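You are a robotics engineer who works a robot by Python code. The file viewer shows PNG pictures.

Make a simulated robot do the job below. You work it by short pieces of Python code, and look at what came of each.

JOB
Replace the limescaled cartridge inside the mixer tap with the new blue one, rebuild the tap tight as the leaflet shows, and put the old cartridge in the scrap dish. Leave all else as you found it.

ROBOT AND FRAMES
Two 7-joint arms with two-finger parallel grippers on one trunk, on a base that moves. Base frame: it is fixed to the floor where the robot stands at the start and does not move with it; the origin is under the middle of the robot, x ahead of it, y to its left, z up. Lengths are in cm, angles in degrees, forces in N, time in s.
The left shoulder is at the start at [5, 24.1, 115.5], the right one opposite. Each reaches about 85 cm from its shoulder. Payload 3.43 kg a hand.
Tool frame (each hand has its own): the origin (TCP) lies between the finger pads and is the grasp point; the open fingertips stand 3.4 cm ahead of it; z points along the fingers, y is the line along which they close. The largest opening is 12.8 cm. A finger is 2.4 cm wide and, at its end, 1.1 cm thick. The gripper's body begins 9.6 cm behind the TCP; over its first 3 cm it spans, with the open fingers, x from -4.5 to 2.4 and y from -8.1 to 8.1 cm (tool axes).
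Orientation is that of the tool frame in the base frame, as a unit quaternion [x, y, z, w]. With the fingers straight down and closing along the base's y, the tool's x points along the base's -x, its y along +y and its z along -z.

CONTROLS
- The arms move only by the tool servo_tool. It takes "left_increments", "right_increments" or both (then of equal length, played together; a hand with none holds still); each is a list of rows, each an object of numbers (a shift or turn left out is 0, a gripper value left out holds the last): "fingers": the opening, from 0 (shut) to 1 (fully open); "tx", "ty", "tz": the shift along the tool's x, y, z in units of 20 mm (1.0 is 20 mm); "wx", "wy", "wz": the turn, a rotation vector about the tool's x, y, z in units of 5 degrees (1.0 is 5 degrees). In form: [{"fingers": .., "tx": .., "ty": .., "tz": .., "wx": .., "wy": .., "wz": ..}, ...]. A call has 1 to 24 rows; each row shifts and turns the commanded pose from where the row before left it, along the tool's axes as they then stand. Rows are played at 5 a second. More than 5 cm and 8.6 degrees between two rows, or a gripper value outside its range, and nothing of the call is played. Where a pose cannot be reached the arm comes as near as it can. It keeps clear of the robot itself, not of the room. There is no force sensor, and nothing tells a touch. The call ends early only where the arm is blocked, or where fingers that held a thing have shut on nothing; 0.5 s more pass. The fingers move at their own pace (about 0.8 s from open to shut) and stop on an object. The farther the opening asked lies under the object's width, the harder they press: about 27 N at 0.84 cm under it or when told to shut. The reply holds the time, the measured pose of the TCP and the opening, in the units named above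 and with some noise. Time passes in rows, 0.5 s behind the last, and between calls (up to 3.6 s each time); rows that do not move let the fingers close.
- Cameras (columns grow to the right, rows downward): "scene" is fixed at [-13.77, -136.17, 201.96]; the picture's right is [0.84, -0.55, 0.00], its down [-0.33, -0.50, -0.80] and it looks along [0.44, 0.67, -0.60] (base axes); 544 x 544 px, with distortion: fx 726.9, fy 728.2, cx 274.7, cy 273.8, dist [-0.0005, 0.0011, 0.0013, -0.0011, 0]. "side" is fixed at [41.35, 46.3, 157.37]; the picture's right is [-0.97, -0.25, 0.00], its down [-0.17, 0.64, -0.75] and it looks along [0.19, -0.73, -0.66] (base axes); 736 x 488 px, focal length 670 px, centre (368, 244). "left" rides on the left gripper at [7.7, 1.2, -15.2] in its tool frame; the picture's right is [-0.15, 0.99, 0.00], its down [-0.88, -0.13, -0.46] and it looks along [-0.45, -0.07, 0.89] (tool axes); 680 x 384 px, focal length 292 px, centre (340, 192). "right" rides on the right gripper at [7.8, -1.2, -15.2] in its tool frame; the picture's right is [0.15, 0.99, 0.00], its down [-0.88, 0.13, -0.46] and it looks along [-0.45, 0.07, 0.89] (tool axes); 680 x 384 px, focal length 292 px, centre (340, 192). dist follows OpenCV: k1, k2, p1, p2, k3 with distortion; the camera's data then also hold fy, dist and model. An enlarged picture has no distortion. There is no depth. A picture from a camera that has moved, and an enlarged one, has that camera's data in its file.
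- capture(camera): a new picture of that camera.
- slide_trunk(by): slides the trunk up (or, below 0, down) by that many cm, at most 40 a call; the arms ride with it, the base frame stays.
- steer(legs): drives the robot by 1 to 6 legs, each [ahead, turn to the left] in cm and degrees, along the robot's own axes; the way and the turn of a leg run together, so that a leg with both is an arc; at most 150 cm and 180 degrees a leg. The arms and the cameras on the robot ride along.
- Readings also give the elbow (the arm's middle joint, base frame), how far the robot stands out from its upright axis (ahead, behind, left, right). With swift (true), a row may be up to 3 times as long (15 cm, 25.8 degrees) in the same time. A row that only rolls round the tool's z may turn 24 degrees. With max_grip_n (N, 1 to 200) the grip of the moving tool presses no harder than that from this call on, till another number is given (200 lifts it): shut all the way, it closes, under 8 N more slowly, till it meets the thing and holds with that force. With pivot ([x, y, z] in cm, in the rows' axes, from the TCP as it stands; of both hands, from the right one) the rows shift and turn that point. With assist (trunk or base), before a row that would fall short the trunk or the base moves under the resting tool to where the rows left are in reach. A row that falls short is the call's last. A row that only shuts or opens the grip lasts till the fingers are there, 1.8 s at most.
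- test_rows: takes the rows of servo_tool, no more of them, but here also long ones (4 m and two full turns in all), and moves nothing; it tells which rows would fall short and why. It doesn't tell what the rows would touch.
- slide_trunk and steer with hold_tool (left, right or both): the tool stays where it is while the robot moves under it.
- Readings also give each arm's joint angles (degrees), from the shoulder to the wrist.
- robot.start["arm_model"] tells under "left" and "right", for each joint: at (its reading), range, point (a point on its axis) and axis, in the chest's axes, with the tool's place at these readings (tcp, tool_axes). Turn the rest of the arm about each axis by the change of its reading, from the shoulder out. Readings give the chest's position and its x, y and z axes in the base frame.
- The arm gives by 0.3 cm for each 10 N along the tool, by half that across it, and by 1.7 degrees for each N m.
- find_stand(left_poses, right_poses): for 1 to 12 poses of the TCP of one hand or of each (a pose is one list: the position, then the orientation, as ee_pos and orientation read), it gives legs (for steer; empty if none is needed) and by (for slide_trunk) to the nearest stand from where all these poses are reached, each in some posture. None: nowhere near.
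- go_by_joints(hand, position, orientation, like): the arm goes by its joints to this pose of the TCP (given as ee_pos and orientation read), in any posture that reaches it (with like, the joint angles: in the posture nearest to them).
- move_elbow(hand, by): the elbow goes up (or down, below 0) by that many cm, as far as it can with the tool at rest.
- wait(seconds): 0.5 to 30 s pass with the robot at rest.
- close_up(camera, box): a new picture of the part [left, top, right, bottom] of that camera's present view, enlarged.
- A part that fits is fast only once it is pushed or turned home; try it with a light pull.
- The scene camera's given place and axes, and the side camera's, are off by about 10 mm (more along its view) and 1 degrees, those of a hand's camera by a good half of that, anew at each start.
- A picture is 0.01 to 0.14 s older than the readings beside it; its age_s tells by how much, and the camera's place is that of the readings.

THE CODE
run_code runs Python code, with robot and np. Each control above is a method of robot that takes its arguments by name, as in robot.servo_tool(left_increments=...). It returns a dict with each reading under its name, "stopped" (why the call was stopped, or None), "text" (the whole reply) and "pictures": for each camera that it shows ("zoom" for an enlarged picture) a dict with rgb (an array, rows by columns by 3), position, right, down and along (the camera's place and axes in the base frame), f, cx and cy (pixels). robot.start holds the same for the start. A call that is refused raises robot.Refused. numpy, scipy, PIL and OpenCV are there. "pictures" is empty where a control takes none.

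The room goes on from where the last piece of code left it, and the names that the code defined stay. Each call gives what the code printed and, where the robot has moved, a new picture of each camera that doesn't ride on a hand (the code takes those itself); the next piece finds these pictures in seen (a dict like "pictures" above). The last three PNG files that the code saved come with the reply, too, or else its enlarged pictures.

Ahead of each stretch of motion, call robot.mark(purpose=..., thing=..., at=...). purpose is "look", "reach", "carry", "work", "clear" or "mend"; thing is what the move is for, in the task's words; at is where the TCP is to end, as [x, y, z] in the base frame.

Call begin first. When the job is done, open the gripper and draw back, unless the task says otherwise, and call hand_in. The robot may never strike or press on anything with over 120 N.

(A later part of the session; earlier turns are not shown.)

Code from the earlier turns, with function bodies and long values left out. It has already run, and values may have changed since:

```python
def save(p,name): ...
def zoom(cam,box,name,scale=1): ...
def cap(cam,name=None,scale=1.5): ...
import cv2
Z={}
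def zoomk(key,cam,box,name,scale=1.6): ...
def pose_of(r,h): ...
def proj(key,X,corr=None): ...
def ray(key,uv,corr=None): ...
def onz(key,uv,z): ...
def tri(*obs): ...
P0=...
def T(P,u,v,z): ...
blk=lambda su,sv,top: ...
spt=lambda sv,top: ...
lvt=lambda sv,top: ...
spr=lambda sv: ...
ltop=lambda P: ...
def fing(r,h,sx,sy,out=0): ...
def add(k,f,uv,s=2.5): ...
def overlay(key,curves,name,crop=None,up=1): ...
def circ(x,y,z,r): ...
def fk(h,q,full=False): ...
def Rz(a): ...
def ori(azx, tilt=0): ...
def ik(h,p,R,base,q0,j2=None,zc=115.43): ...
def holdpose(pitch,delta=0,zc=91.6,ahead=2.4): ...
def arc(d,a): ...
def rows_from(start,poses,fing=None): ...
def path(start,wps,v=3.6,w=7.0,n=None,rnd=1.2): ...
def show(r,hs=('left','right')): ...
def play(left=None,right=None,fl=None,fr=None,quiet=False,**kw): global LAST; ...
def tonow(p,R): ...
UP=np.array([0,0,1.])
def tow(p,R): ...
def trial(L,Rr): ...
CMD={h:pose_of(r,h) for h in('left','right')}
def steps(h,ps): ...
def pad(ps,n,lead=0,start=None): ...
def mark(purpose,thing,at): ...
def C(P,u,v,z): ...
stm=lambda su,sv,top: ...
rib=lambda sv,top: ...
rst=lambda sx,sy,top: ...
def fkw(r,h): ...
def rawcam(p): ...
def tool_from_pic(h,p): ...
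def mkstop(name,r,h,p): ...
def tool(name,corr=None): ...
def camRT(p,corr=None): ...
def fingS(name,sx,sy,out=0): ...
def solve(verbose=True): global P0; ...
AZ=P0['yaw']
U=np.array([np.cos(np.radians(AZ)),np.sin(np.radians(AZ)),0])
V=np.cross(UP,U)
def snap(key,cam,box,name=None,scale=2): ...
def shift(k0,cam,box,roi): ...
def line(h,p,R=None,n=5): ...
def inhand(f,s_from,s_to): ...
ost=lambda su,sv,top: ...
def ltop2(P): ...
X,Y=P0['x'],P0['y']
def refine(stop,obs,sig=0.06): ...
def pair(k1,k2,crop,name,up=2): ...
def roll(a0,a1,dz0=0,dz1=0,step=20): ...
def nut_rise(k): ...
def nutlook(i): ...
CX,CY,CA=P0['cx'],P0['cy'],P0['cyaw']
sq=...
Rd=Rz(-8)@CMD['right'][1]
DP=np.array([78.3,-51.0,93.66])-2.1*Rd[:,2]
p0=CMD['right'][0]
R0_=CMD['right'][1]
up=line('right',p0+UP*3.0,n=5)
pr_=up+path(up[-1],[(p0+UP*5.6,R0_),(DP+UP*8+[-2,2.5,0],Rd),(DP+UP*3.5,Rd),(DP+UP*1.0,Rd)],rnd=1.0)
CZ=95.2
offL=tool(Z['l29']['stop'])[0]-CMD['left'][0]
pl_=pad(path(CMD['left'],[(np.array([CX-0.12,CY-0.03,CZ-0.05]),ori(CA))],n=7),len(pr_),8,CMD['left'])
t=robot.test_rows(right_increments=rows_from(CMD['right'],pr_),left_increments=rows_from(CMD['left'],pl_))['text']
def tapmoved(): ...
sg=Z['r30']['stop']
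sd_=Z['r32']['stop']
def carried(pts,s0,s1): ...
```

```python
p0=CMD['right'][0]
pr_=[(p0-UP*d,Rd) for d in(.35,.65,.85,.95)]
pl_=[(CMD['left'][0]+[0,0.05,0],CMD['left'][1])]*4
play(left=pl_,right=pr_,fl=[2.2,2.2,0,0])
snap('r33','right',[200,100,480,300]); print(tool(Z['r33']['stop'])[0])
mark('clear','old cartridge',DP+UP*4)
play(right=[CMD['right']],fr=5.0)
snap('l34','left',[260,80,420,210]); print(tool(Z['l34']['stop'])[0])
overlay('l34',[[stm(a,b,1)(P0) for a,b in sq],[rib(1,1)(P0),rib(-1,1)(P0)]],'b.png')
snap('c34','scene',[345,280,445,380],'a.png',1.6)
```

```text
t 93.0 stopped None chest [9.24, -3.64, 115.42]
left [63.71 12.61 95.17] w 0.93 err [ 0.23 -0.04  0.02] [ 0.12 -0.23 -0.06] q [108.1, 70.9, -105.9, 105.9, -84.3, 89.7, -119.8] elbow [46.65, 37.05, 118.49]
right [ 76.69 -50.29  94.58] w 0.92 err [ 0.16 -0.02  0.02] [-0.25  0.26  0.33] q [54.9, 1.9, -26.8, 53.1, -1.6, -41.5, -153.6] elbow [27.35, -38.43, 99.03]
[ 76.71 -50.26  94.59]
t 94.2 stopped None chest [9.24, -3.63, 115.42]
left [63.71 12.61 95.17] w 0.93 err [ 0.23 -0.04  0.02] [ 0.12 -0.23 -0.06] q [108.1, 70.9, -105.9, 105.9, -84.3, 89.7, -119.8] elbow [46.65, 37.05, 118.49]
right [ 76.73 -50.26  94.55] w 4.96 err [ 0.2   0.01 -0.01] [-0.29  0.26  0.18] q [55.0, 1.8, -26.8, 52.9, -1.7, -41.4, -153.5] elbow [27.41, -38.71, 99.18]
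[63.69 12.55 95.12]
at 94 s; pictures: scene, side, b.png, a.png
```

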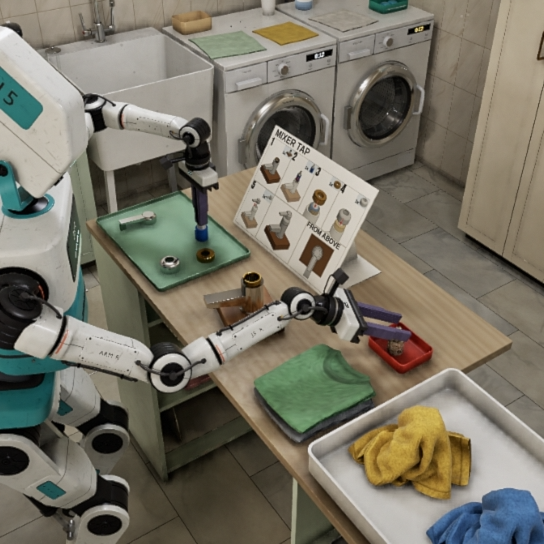

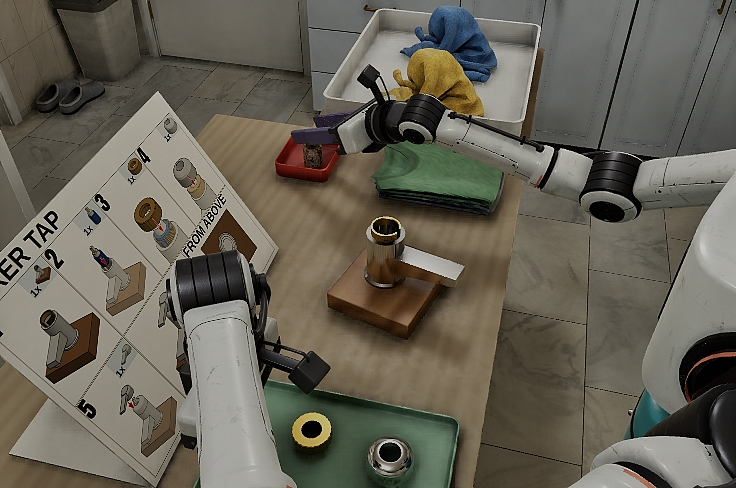

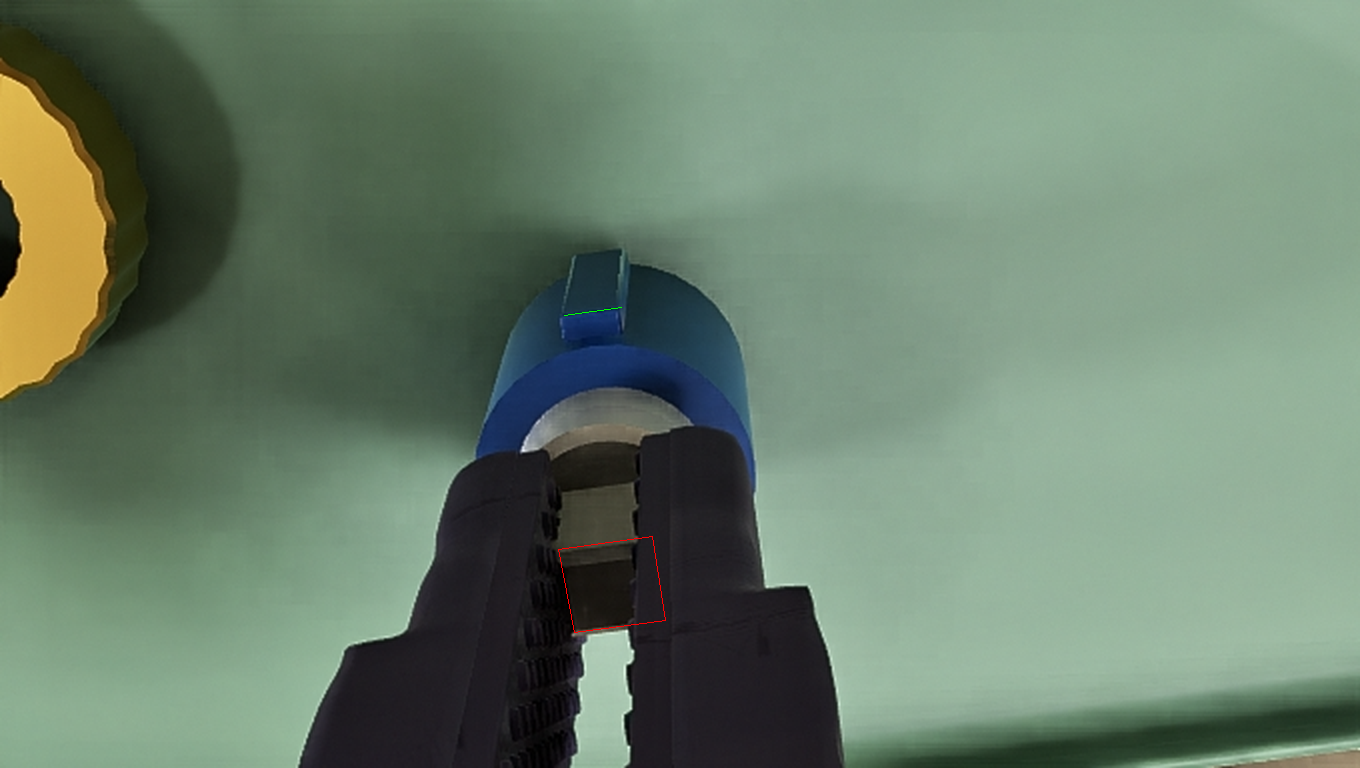

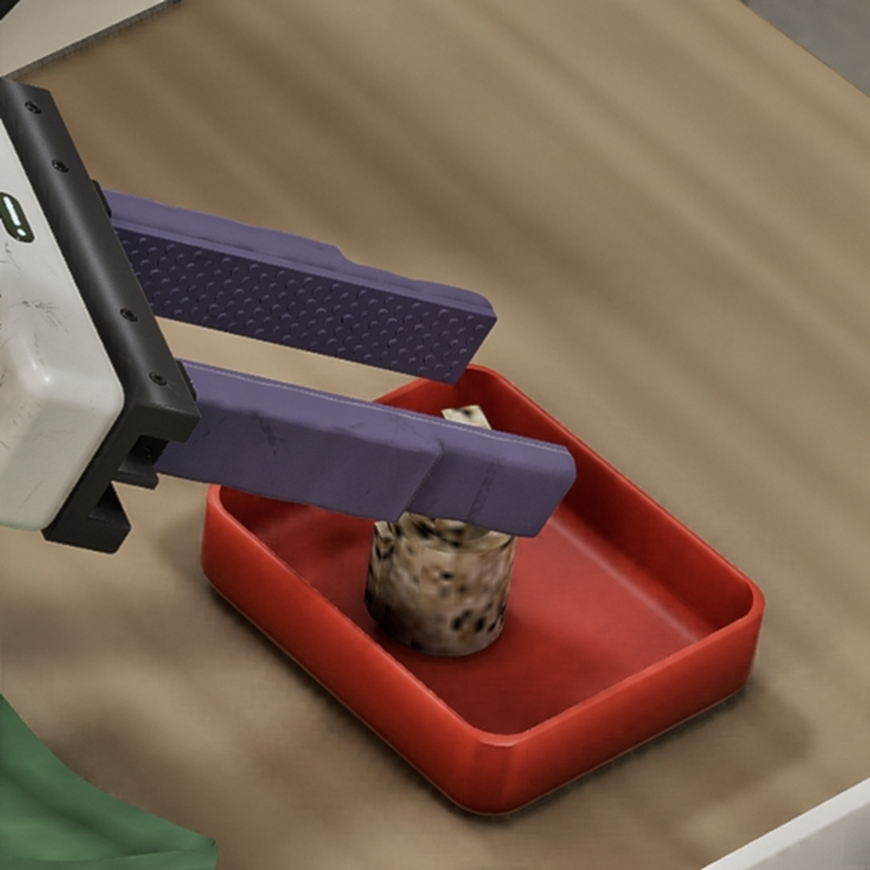

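```python
ph,Rh=holdpose(17,0,zc=91.55,ahead=2.65)
p0=CMD['right'][0]
pr_=path(CMD['right'],[(p0+UP*4-Rd[:,2]*2.5,Rd),((61,-37,103.5),Rh),(ph+U*2.5+UP*10.8,Rh),(ph+U*1.6+UP*1.2,Rh),(ph,Rh)],rnd=1.4,n=21)
print(steps('right',pr_)); 
for p,R in pr_[9:]: print(p,round((p-[X,Y,0])@V,1))
pr_=pad(pr_,24)
TC=np.array([X,Y,0])-0.07*U
p0=CMD['left'][0]
pl_=pad(path(CMD['left'],[(p0+UP*7,ori(CA)),((60,-8,108.5),ori(172)),(TC+UP*110.5,ori(AZ)),(TC+UP*107.8,ori(AZ))],rnd=1.5,n=19),24,5,CMD['left'])
print(steps('left',pl_))
t=robot.test_rows(right_increments=rows_from(CMD['right'],pr_),left_increments=rows_from(CMD['left'],pl_))['text']; print(t)
if t.startswith('every'):
    mark('carry','new blue cartridge',TC+UP*103.5)
    play(left=pl_,right=pr_,fr=[5,5,5]+[9.0]*17+[7.5]*4)
    snap('l35','left',[260,80,420,210]); snap('r35','right',[200,0,520,250]); print(tool(Z['l35']['stop'])[0],tool(Z['r35']['stop'])[0],ph); tapmoved()
    cs=[circ(X,Y,98.36,2.05),circ(X,Y,97.15,2.7)]
    overlay('l35',cs,'a.png'); overlay('r35',cs,'b.png')
```

```text
(np.float64(2.923840482882727), np.float64(1.6869778446330181))
[ 60.37 -35.75 103.45] 11.9
[ 58.97 -33.19 103.41] 9.8
[ 57.59 -30.62 103.35] 7.6
[ 56.21 -28.04 103.28] 5.4
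[ 54.84 -25.46 103.22] 3.3
[ 53.51 -22.96 103.07] 1.2
[ 52.93 -21.67 101.62] 0.1
[ 53.14 -21.64  98.81] -0.0
[ 53.41 -21.71  95.91] -0.0
[ 53.99 -21.86  93.75] -0.0
[ 54.8  -22.07  92.69] -0.0
[ 55.17 -22.16  92.32] -0.0
(np.float64(2.8738259267959823), np.float64(1.199579706538508))
every row is in reach
t 99.4 stopped None chest [9.24, -3.63, 115.42]
left [ 57.65 -22.77 107.7 ] w 0.92 err [-0.04  0.03 -0.1 ] [-0.03 -0.23  0.06] q [112.3, 8.3, -96.4, 64.0, -69.0, 96.9, -113.5] elbow [51.12, 6.46, 127.09]
right [ 55.26 -22.18  92.57] w 7.48 err [ 0.09 -0.02  0.25] [-0.06  0.05  0.13] q [19.6, 7.4, -58.1, 116.2, -34.3, -71.5, -129.2] elbow [12.77, -34.36, 86.55]
[ 57.68 -22.78 107.72] [ 55.26 -22.24  92.52] [ 55.17 -22.16  92.32]
block shift px side (array([0.41, 1.01], dtype=float32), 0.99) block shift px scene (array([-0.49, -0.4 ], dtype=float32), 0.986)
at 99 s; pictures: scene, side, a.png, b.png
```

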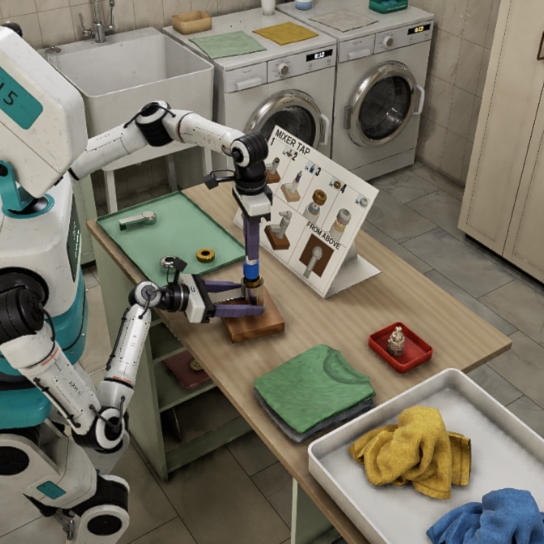

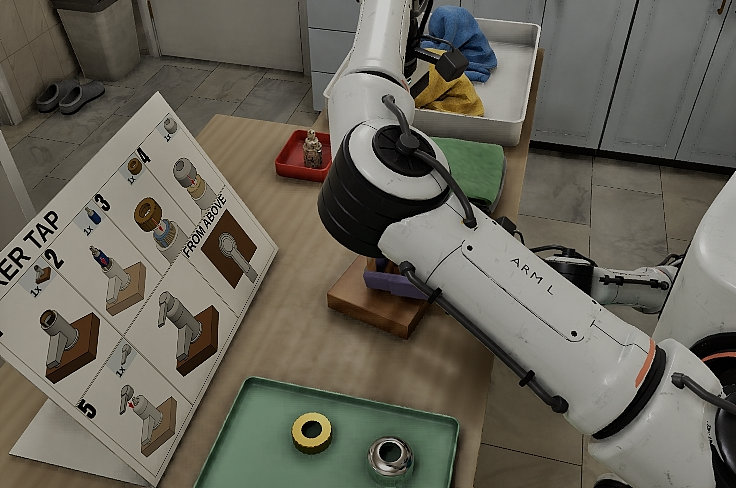

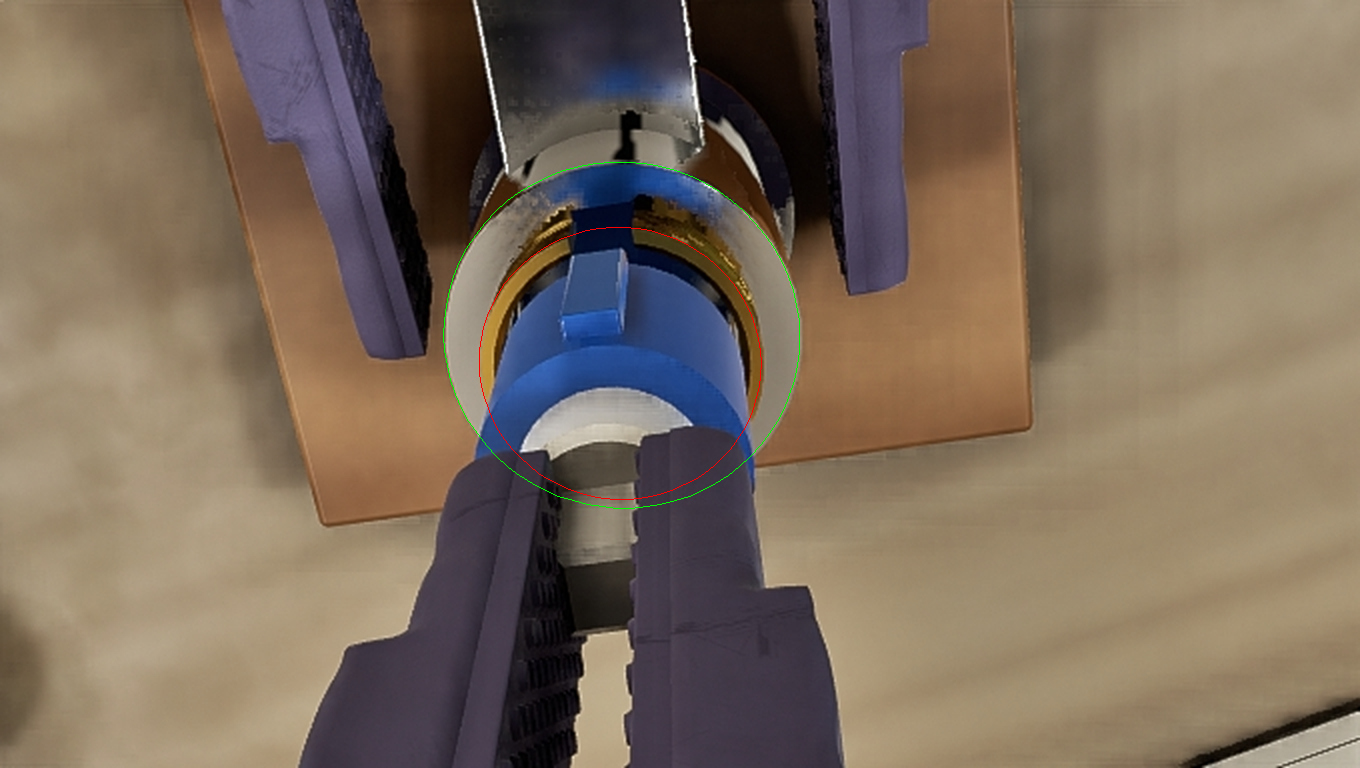

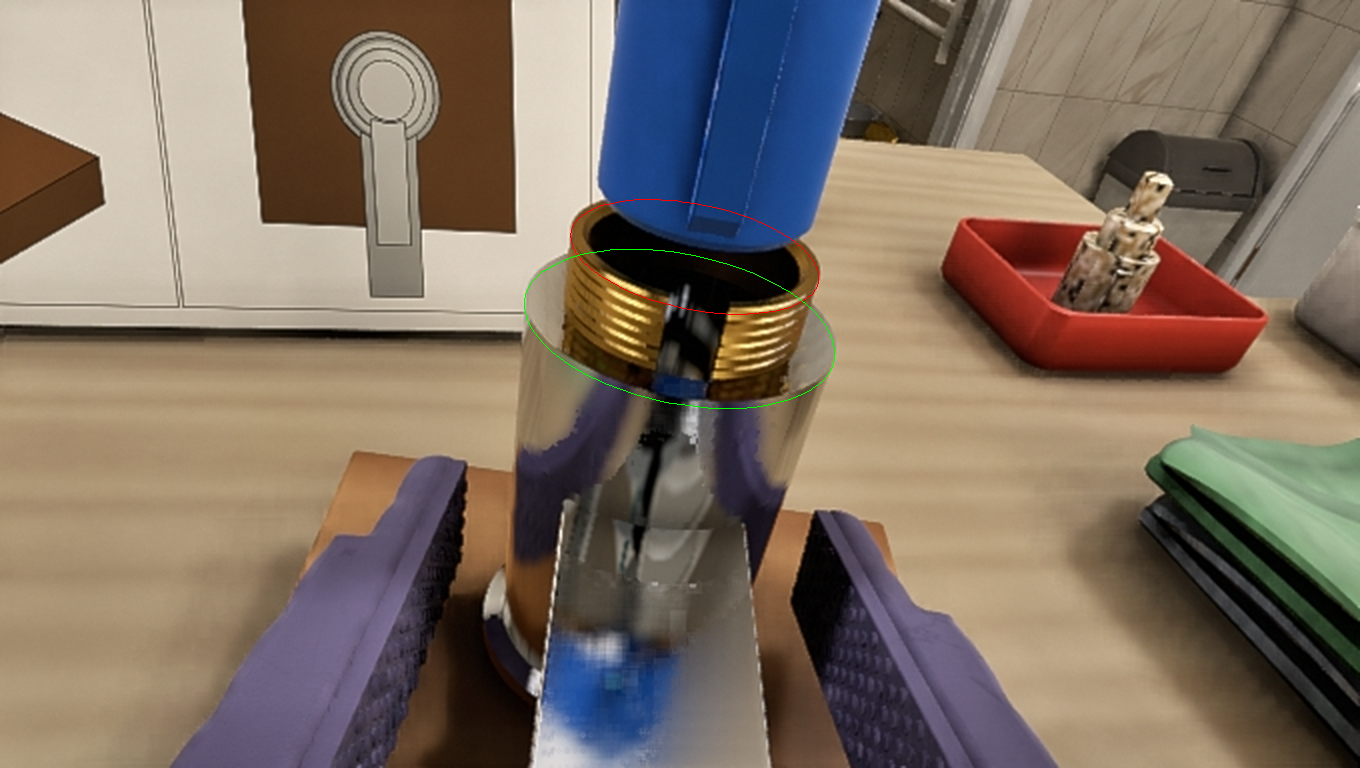

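```python
play(right=[(ph-UP*0.15-V*0.04,Rh)]*2,fr=[6.8,0])
snap('l36','left',[260,80,420,210]); snap('r36','right',[280,10,450,170]); snap('r36w','right',[200,0,520,250]); snap('c36','scene',[205,245,295,335]); print(tool(Z['l36']['stop'])[0],tool(Z['r36']['stop'])[0]); tapmoved()
zb=tool(Z['l36']['stop'])[0][2]-8.62
key=[T(P0,2,-.35,zb+3.2),T(P0,2,-.35,97.2),T(P0,2,.35,97.2),T(P0,2,.35,zb+3.2)]
cs=[circ(X,Y,98.36,2.05),circ(X,Y,97.15,2.7),circ(X,Y,zb+.15,1.7),key]
overlay('l36',cs,'a.png',[400,100,850,550],2); overlay('r36',cs,'b.png',[380,0,1000,620],1.5); overlay('c36',cs,'c.png',[400,150,750,550],2.2)
```

```text
t 100.5 stopped None chest [9.22, -3.63, 115.42]
left [ 57.64 -22.76 107.74] w 0.92 err [-0.05  0.04 -0.06] [-0.01 -0.11  0.17] q [112.3, 8.3, -96.4, 64.0, -69.0, 97.0, -113.5] elbow [51.12, 6.46, 127.09]
right [ 55.35 -22.18  92.32] w 6.05 err [ 0.17 -0.06  0.15] [-0.08 -0.11  0.12] q [19.5, 7.6, -58.2, 116.0, -34.6, -71.0, -128.8] elbow [12.72, -34.45, 86.53]
[ 57.66 -22.76 107.76] [ 55.31 -22.2   92.37]
block shift px side (array([1.02, 0.77], dtype=float32), 0.993) block shift px scene (array([-0.55, -0.25], dtype=float32), 0.986)
at 101 s; pictures: scene, side, a.png, b.png, c.png
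```

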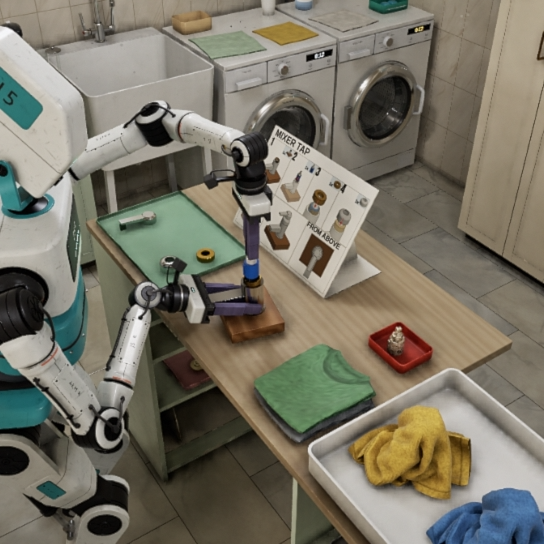

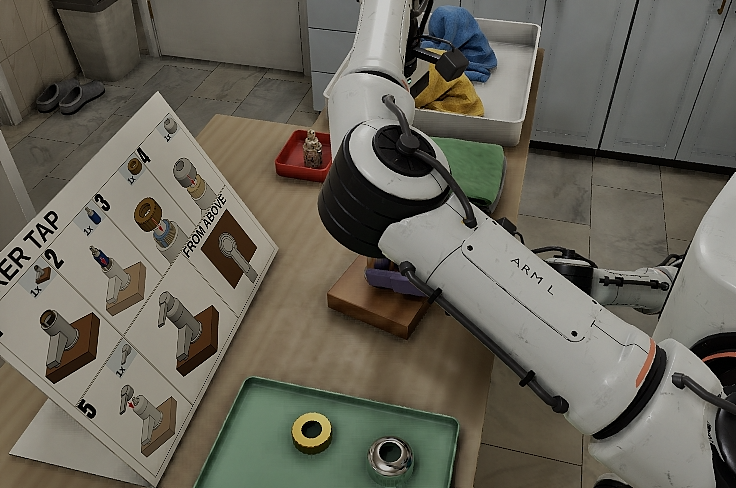

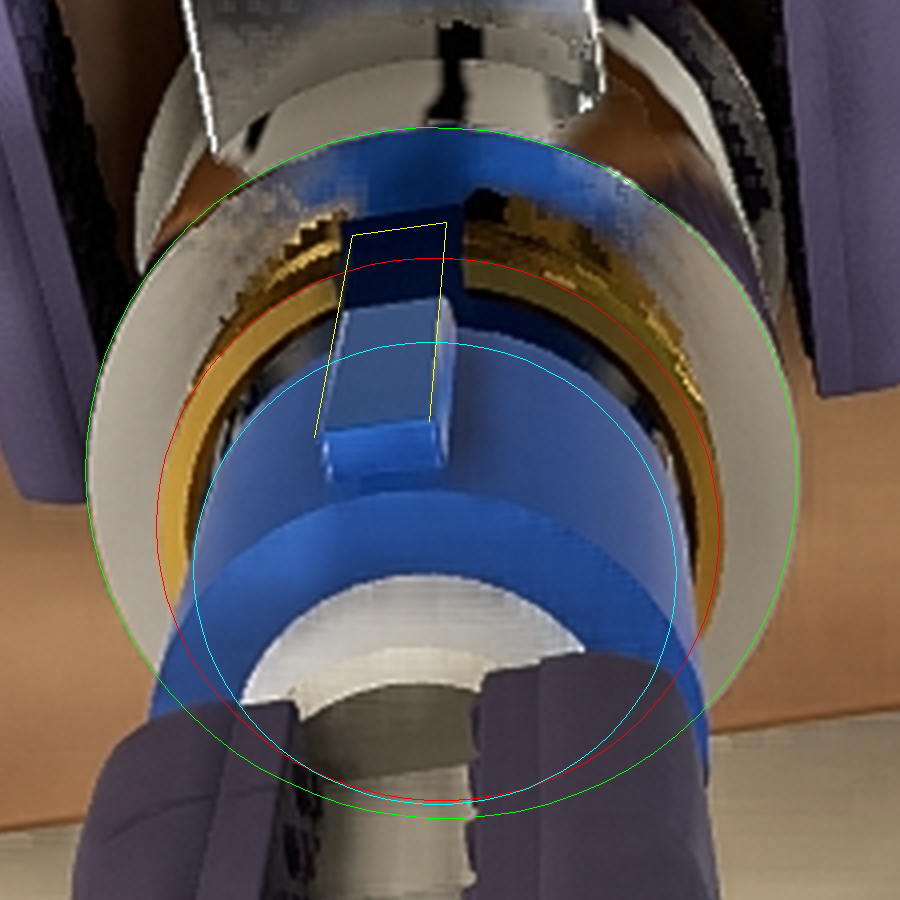

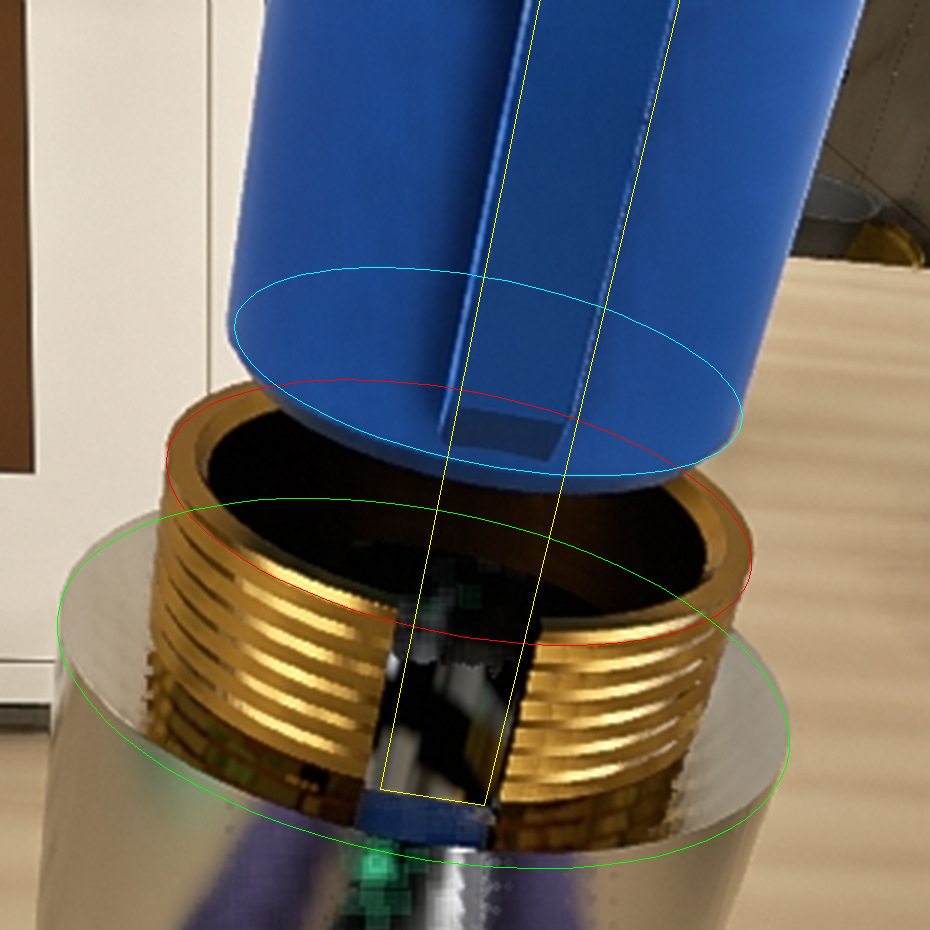

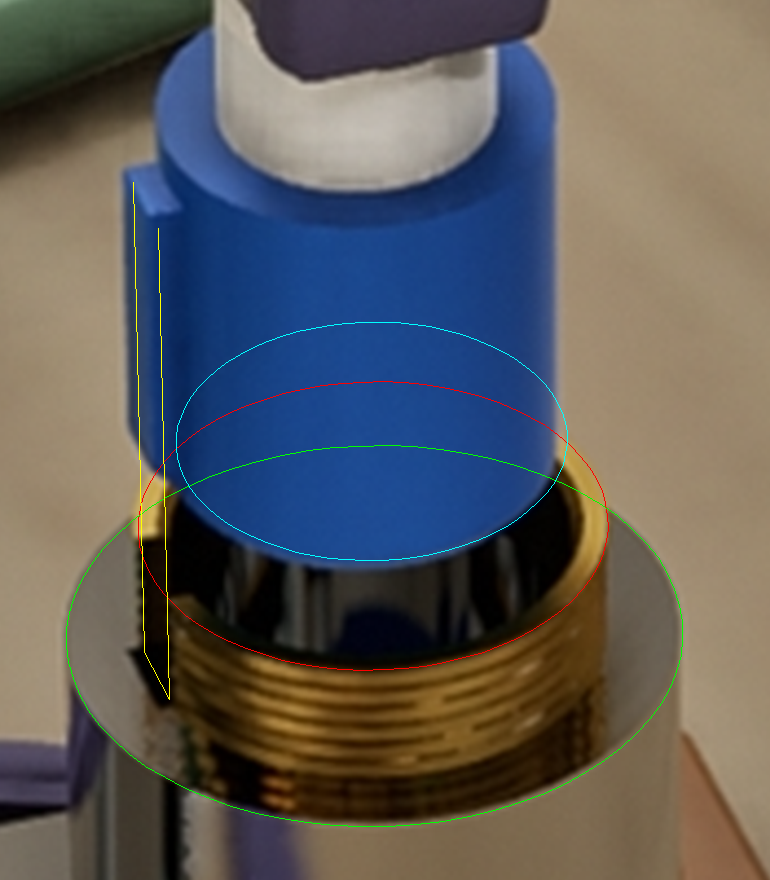

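```python
pI=CMD['left'][0]-0.10*U+0.04*V; RI=CMD['left'][1]
def at(z): return (np.array([pI[0],pI[1],z]),RI)
play(left=[at(z) for z in(107.55,107.3,107.05,106.8,106.5,106.1)])
snap('l37','left',[260,80,420,210]); snap('r37','right',[280,10,450,170],'a.png',1.5); print(tool(Z['l37']['stop'])[0]); tapmoved()
snap('c37','scene',[205,245,295,335],'b.png',1.5)
```

```text
t 102.2 stopped None chest [9.2, -3.62, 115.42]
left [ 57.81 -22.87 106.04] w 0.92 err [ 0.03 -0.   -0.06] [ 0.11 -0.01  0.06] q [110.8, 8.4, -96.9, 64.7, -69.8, 95.6, -113.2] elbow [51.43, 6.15, 126.12]
right [ 55.35 -22.18  92.32] w 6.05 err [ 0.17 -0.06  0.15] [-0.08 -0.11  0.12] q [19.4, 7.6, -58.2, 115.9, -34.6, -71.0, -128.7] elbow [12.72, -34.45, 86.53]
[ 57.76 -22.97 106.1 ]
block shift px side (array([0.98, 0.75], dtype=float32), 0.993) block shift px scene (array([-0.72, -0.21], dtype=float32), 0.985)
at 102 s; pictures: scene, side, a.png, b.png
```

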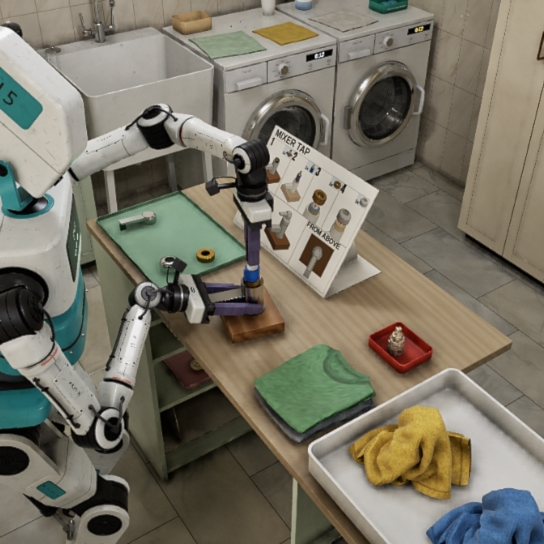

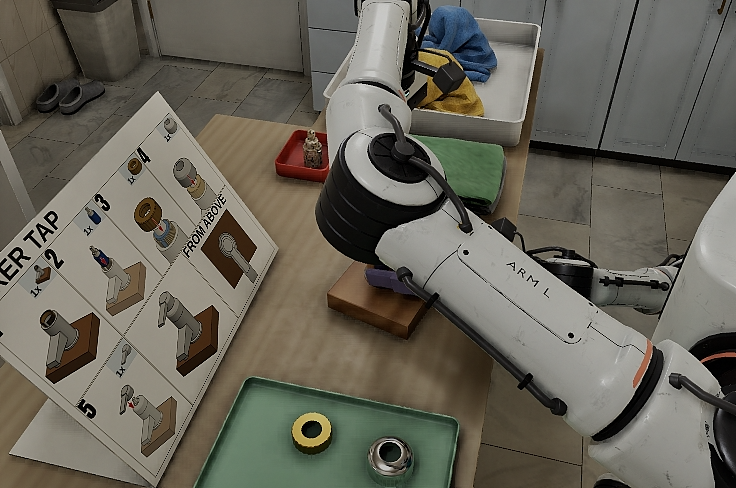

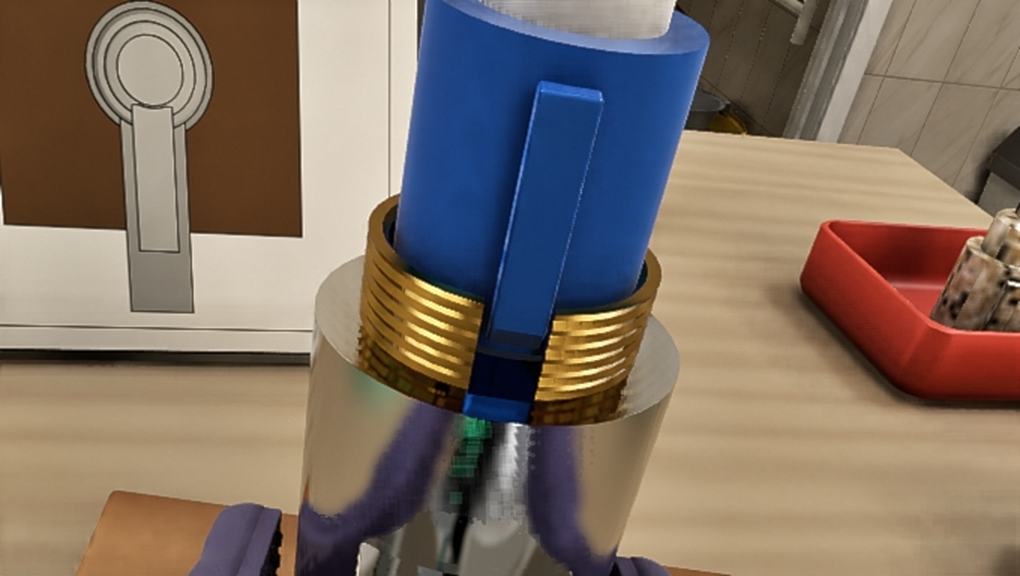

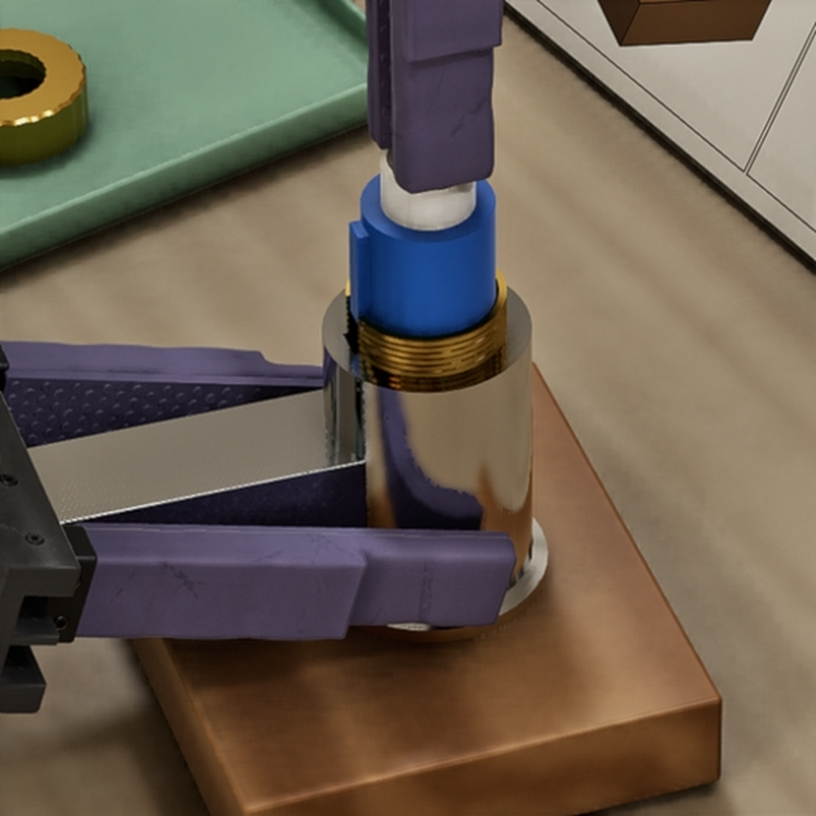

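```python
pI=pI-0.03*V
mark('work','new blue cartridge',at(103.5)[0])
play(left=[at(z) for z in(105.7,105.2,104.7,104.2,103.8,103.5,103.25,103.0)])
snap('l38','left',[260,80,420,210]); snap('r38','right',[280,10,450,170]); print(tool(Z['l38']['stop'])[0]); tapmoved()
snap('c38','scene',[205,245,295,335])
pair('r27','r38',(190,40,480,310),'a.png',2); pair('c27','c38',(200,100,370,280),'b.png',4)
```

```text
t 103.9 stopped None chest [9.17, -3.55, 115.44]
left [ 57.82 -22.82 103.4 ] w 0.92 err [0.03 0.02 0.4 ] [-0.13 -0.1  -0.05] q [108.4, 9.5, -97.8, 67.5, -71.5, 92.7, -112.0] elbow [51.88, 6.41, 125.14]
right [ 55.35 -22.18  92.32] w 6.05 err [ 0.17 -0.06  0.15] [-0.1  -0.26  0.12] q [19.4, 7.6, -58.2, 115.9, -34.6, -70.9, -128.7] elbow [12.72, -34.45, 86.53]
[ 57.79 -22.82 103.48]
block shift px side (array([0.94, 0.74], dtype=float32), 0.993) block shift px scene (array([-0.75, -0.21], dtype=float32), 0.982)
at 104 s; pictures: scene, side, a.png, b.png
```

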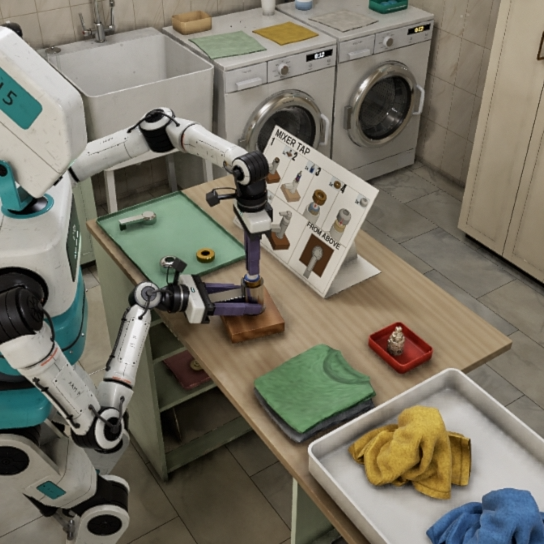

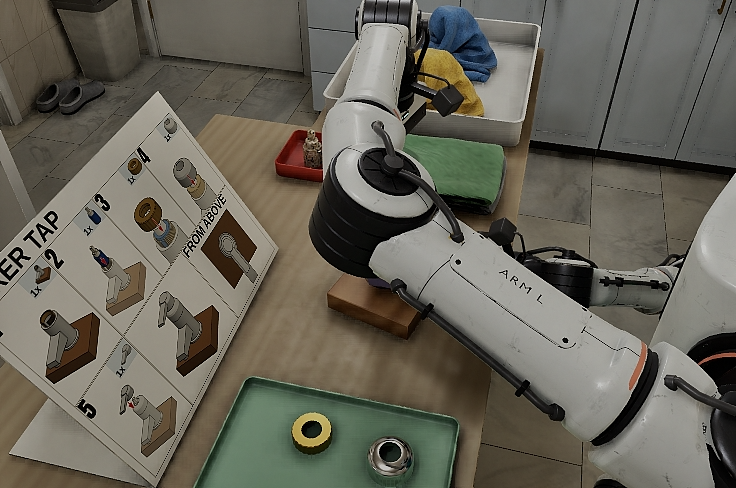

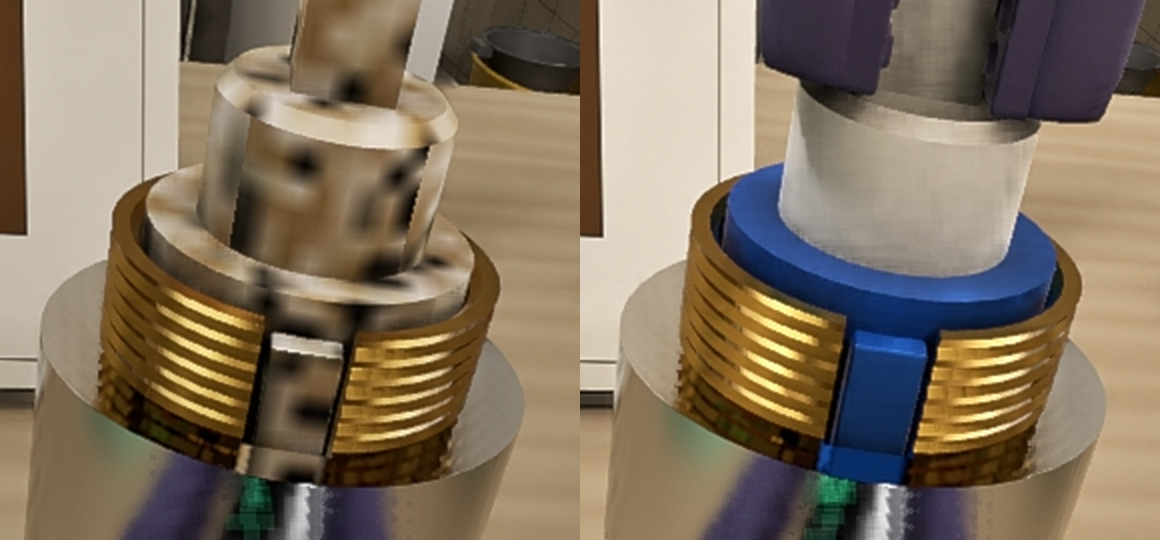

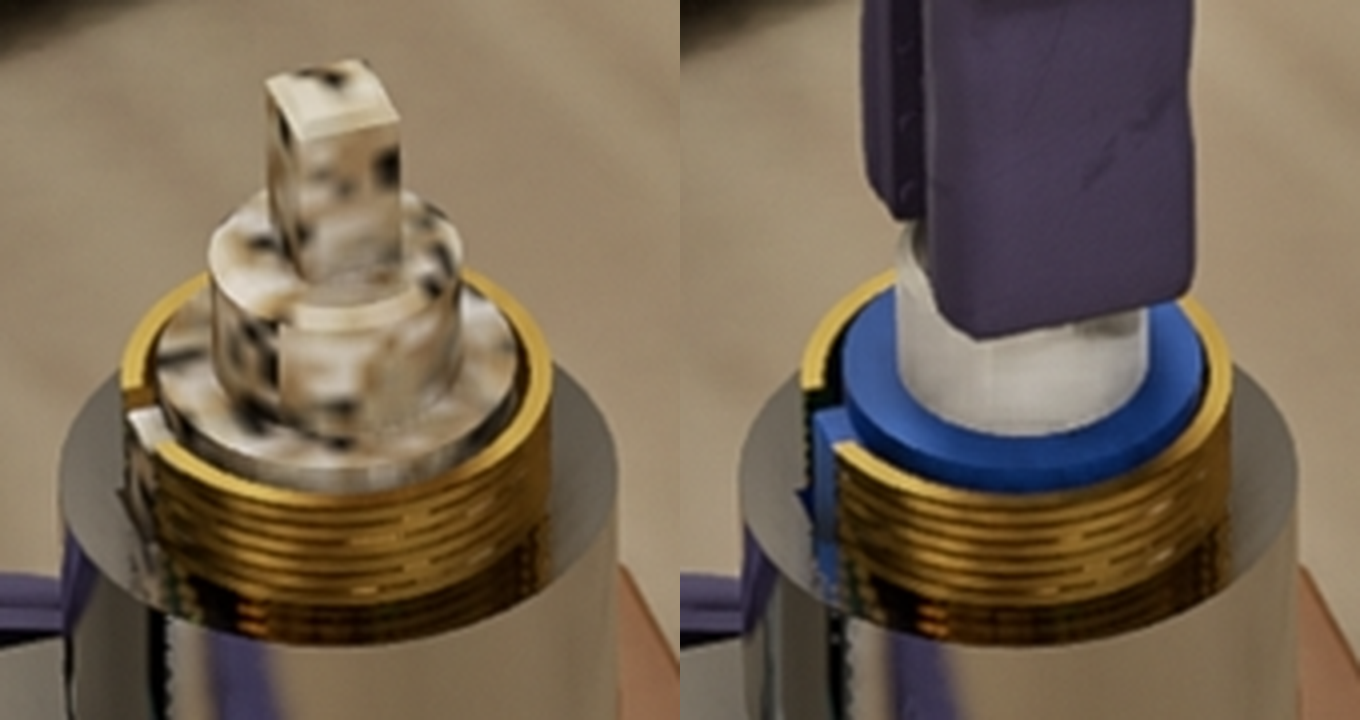

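```python
play(left=[at(z) for z in(103.3,103.5,103.63)])
snap('l39','left',[260,80,420,210]); snap('r39','right',[280,10,450,170]); print(tool(Z['l39']['stop'])[0])
print('cartridge',shift('r38','right',[280,10,450,170],(270,150,420,225)),'collar',shift('r38','right',[280,10,450,170],(205,200,310,280)))
pair('r38','r39',(190,40,480,310),'a.png',2)
```

```text
t 105.0 stopped None chest [9.22, -3.58, 115.42]
left [ 57.86 -22.84 103.68] w 0.92 err [ 0.07 -0.    0.05] [ 0.03  0.23 -0.39] q [108.5, 9.4, -97.7, 67.0, -71.2, 93.2, -112.7] elbow [51.83, 6.38, 124.8]
right [ 55.35 -22.18  92.32] w 6.05 err [ 0.17 -0.06  0.15] [-0.1  -0.26  0.12] q [19.4, 7.6, -58.2, 115.9, -34.7, -70.9, -128.7] elbow [12.72, -34.45, 86.53]
[ 57.83 -22.9  103.63]
cartridge (array([-0.05, -0.17], dtype=float32), 0.922) collar (array([-0.01, -0.06], dtype=float32), 0.998)
at 105 s; pictures: scene, side, a.png
```

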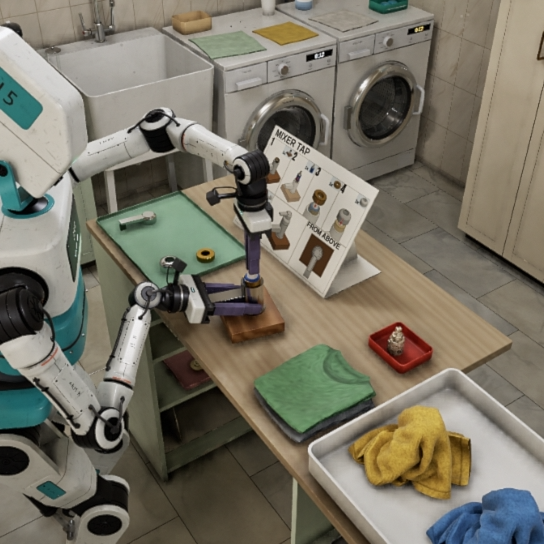

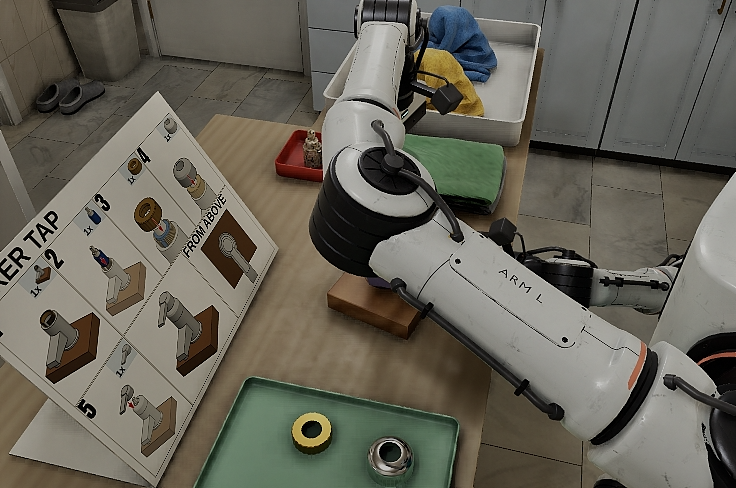

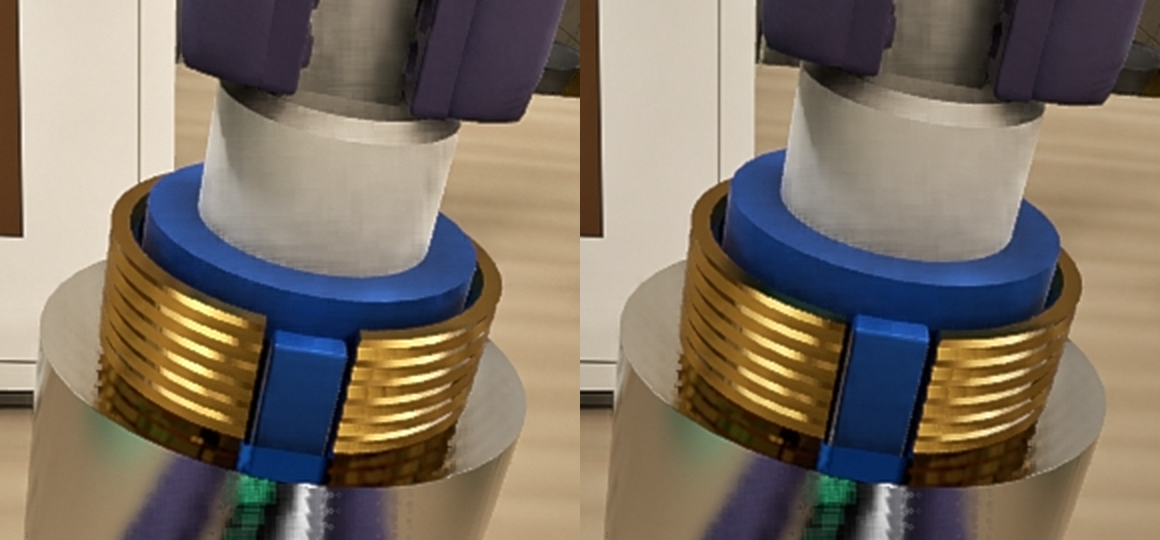

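```python
mark('work','new blue cartridge',at(103.5)[0])
pI=pI+0.07*U-0.03*V
play(left=[at(z) for z in(104.2,105.1,106.1,107.0,107.5,107.5,107.15,106.8,106.4,105.8,105.1,104.5,104.0,103.7,103.5)])
snap('l40','left',[260,80,420,210]); snap('r40','right',[280,10,450,170]); snap('c40','scene',[205,245,295,335]); print(tool(Z['l40']['stop'])[0])
pair('r38','r40',(190,40,480,310),'a.png',2); pair('c27','c40',(200,100,370,280),'b.png',4)
```

```text
t 108.2 stopped None chest [9.17, -3.52, 115.27]
left [ 57.72 -22.71 103.58] w 0.92 err [-0.01  0.08  0.08] [ 0.13  0.1  -0.39] q [109.0, 9.3, -98.6, 67.1, -70.5, 92.6, -112.9] elbow [51.81, 6.54, 124.82]
right [ 55.35 -22.18  92.32] w 6.05 err [ 0.17 -0.06  0.15] [-0.1  -0.26  0.12] q [19.5, 7.5, -58.2, 116.0, -34.6, -71.1, -128.8] elbow [12.43, -34.73, 86.45]
[ 57.75 -22.8  103.49]
at 108 s; pictures: scene, side, a.png, b.png
```

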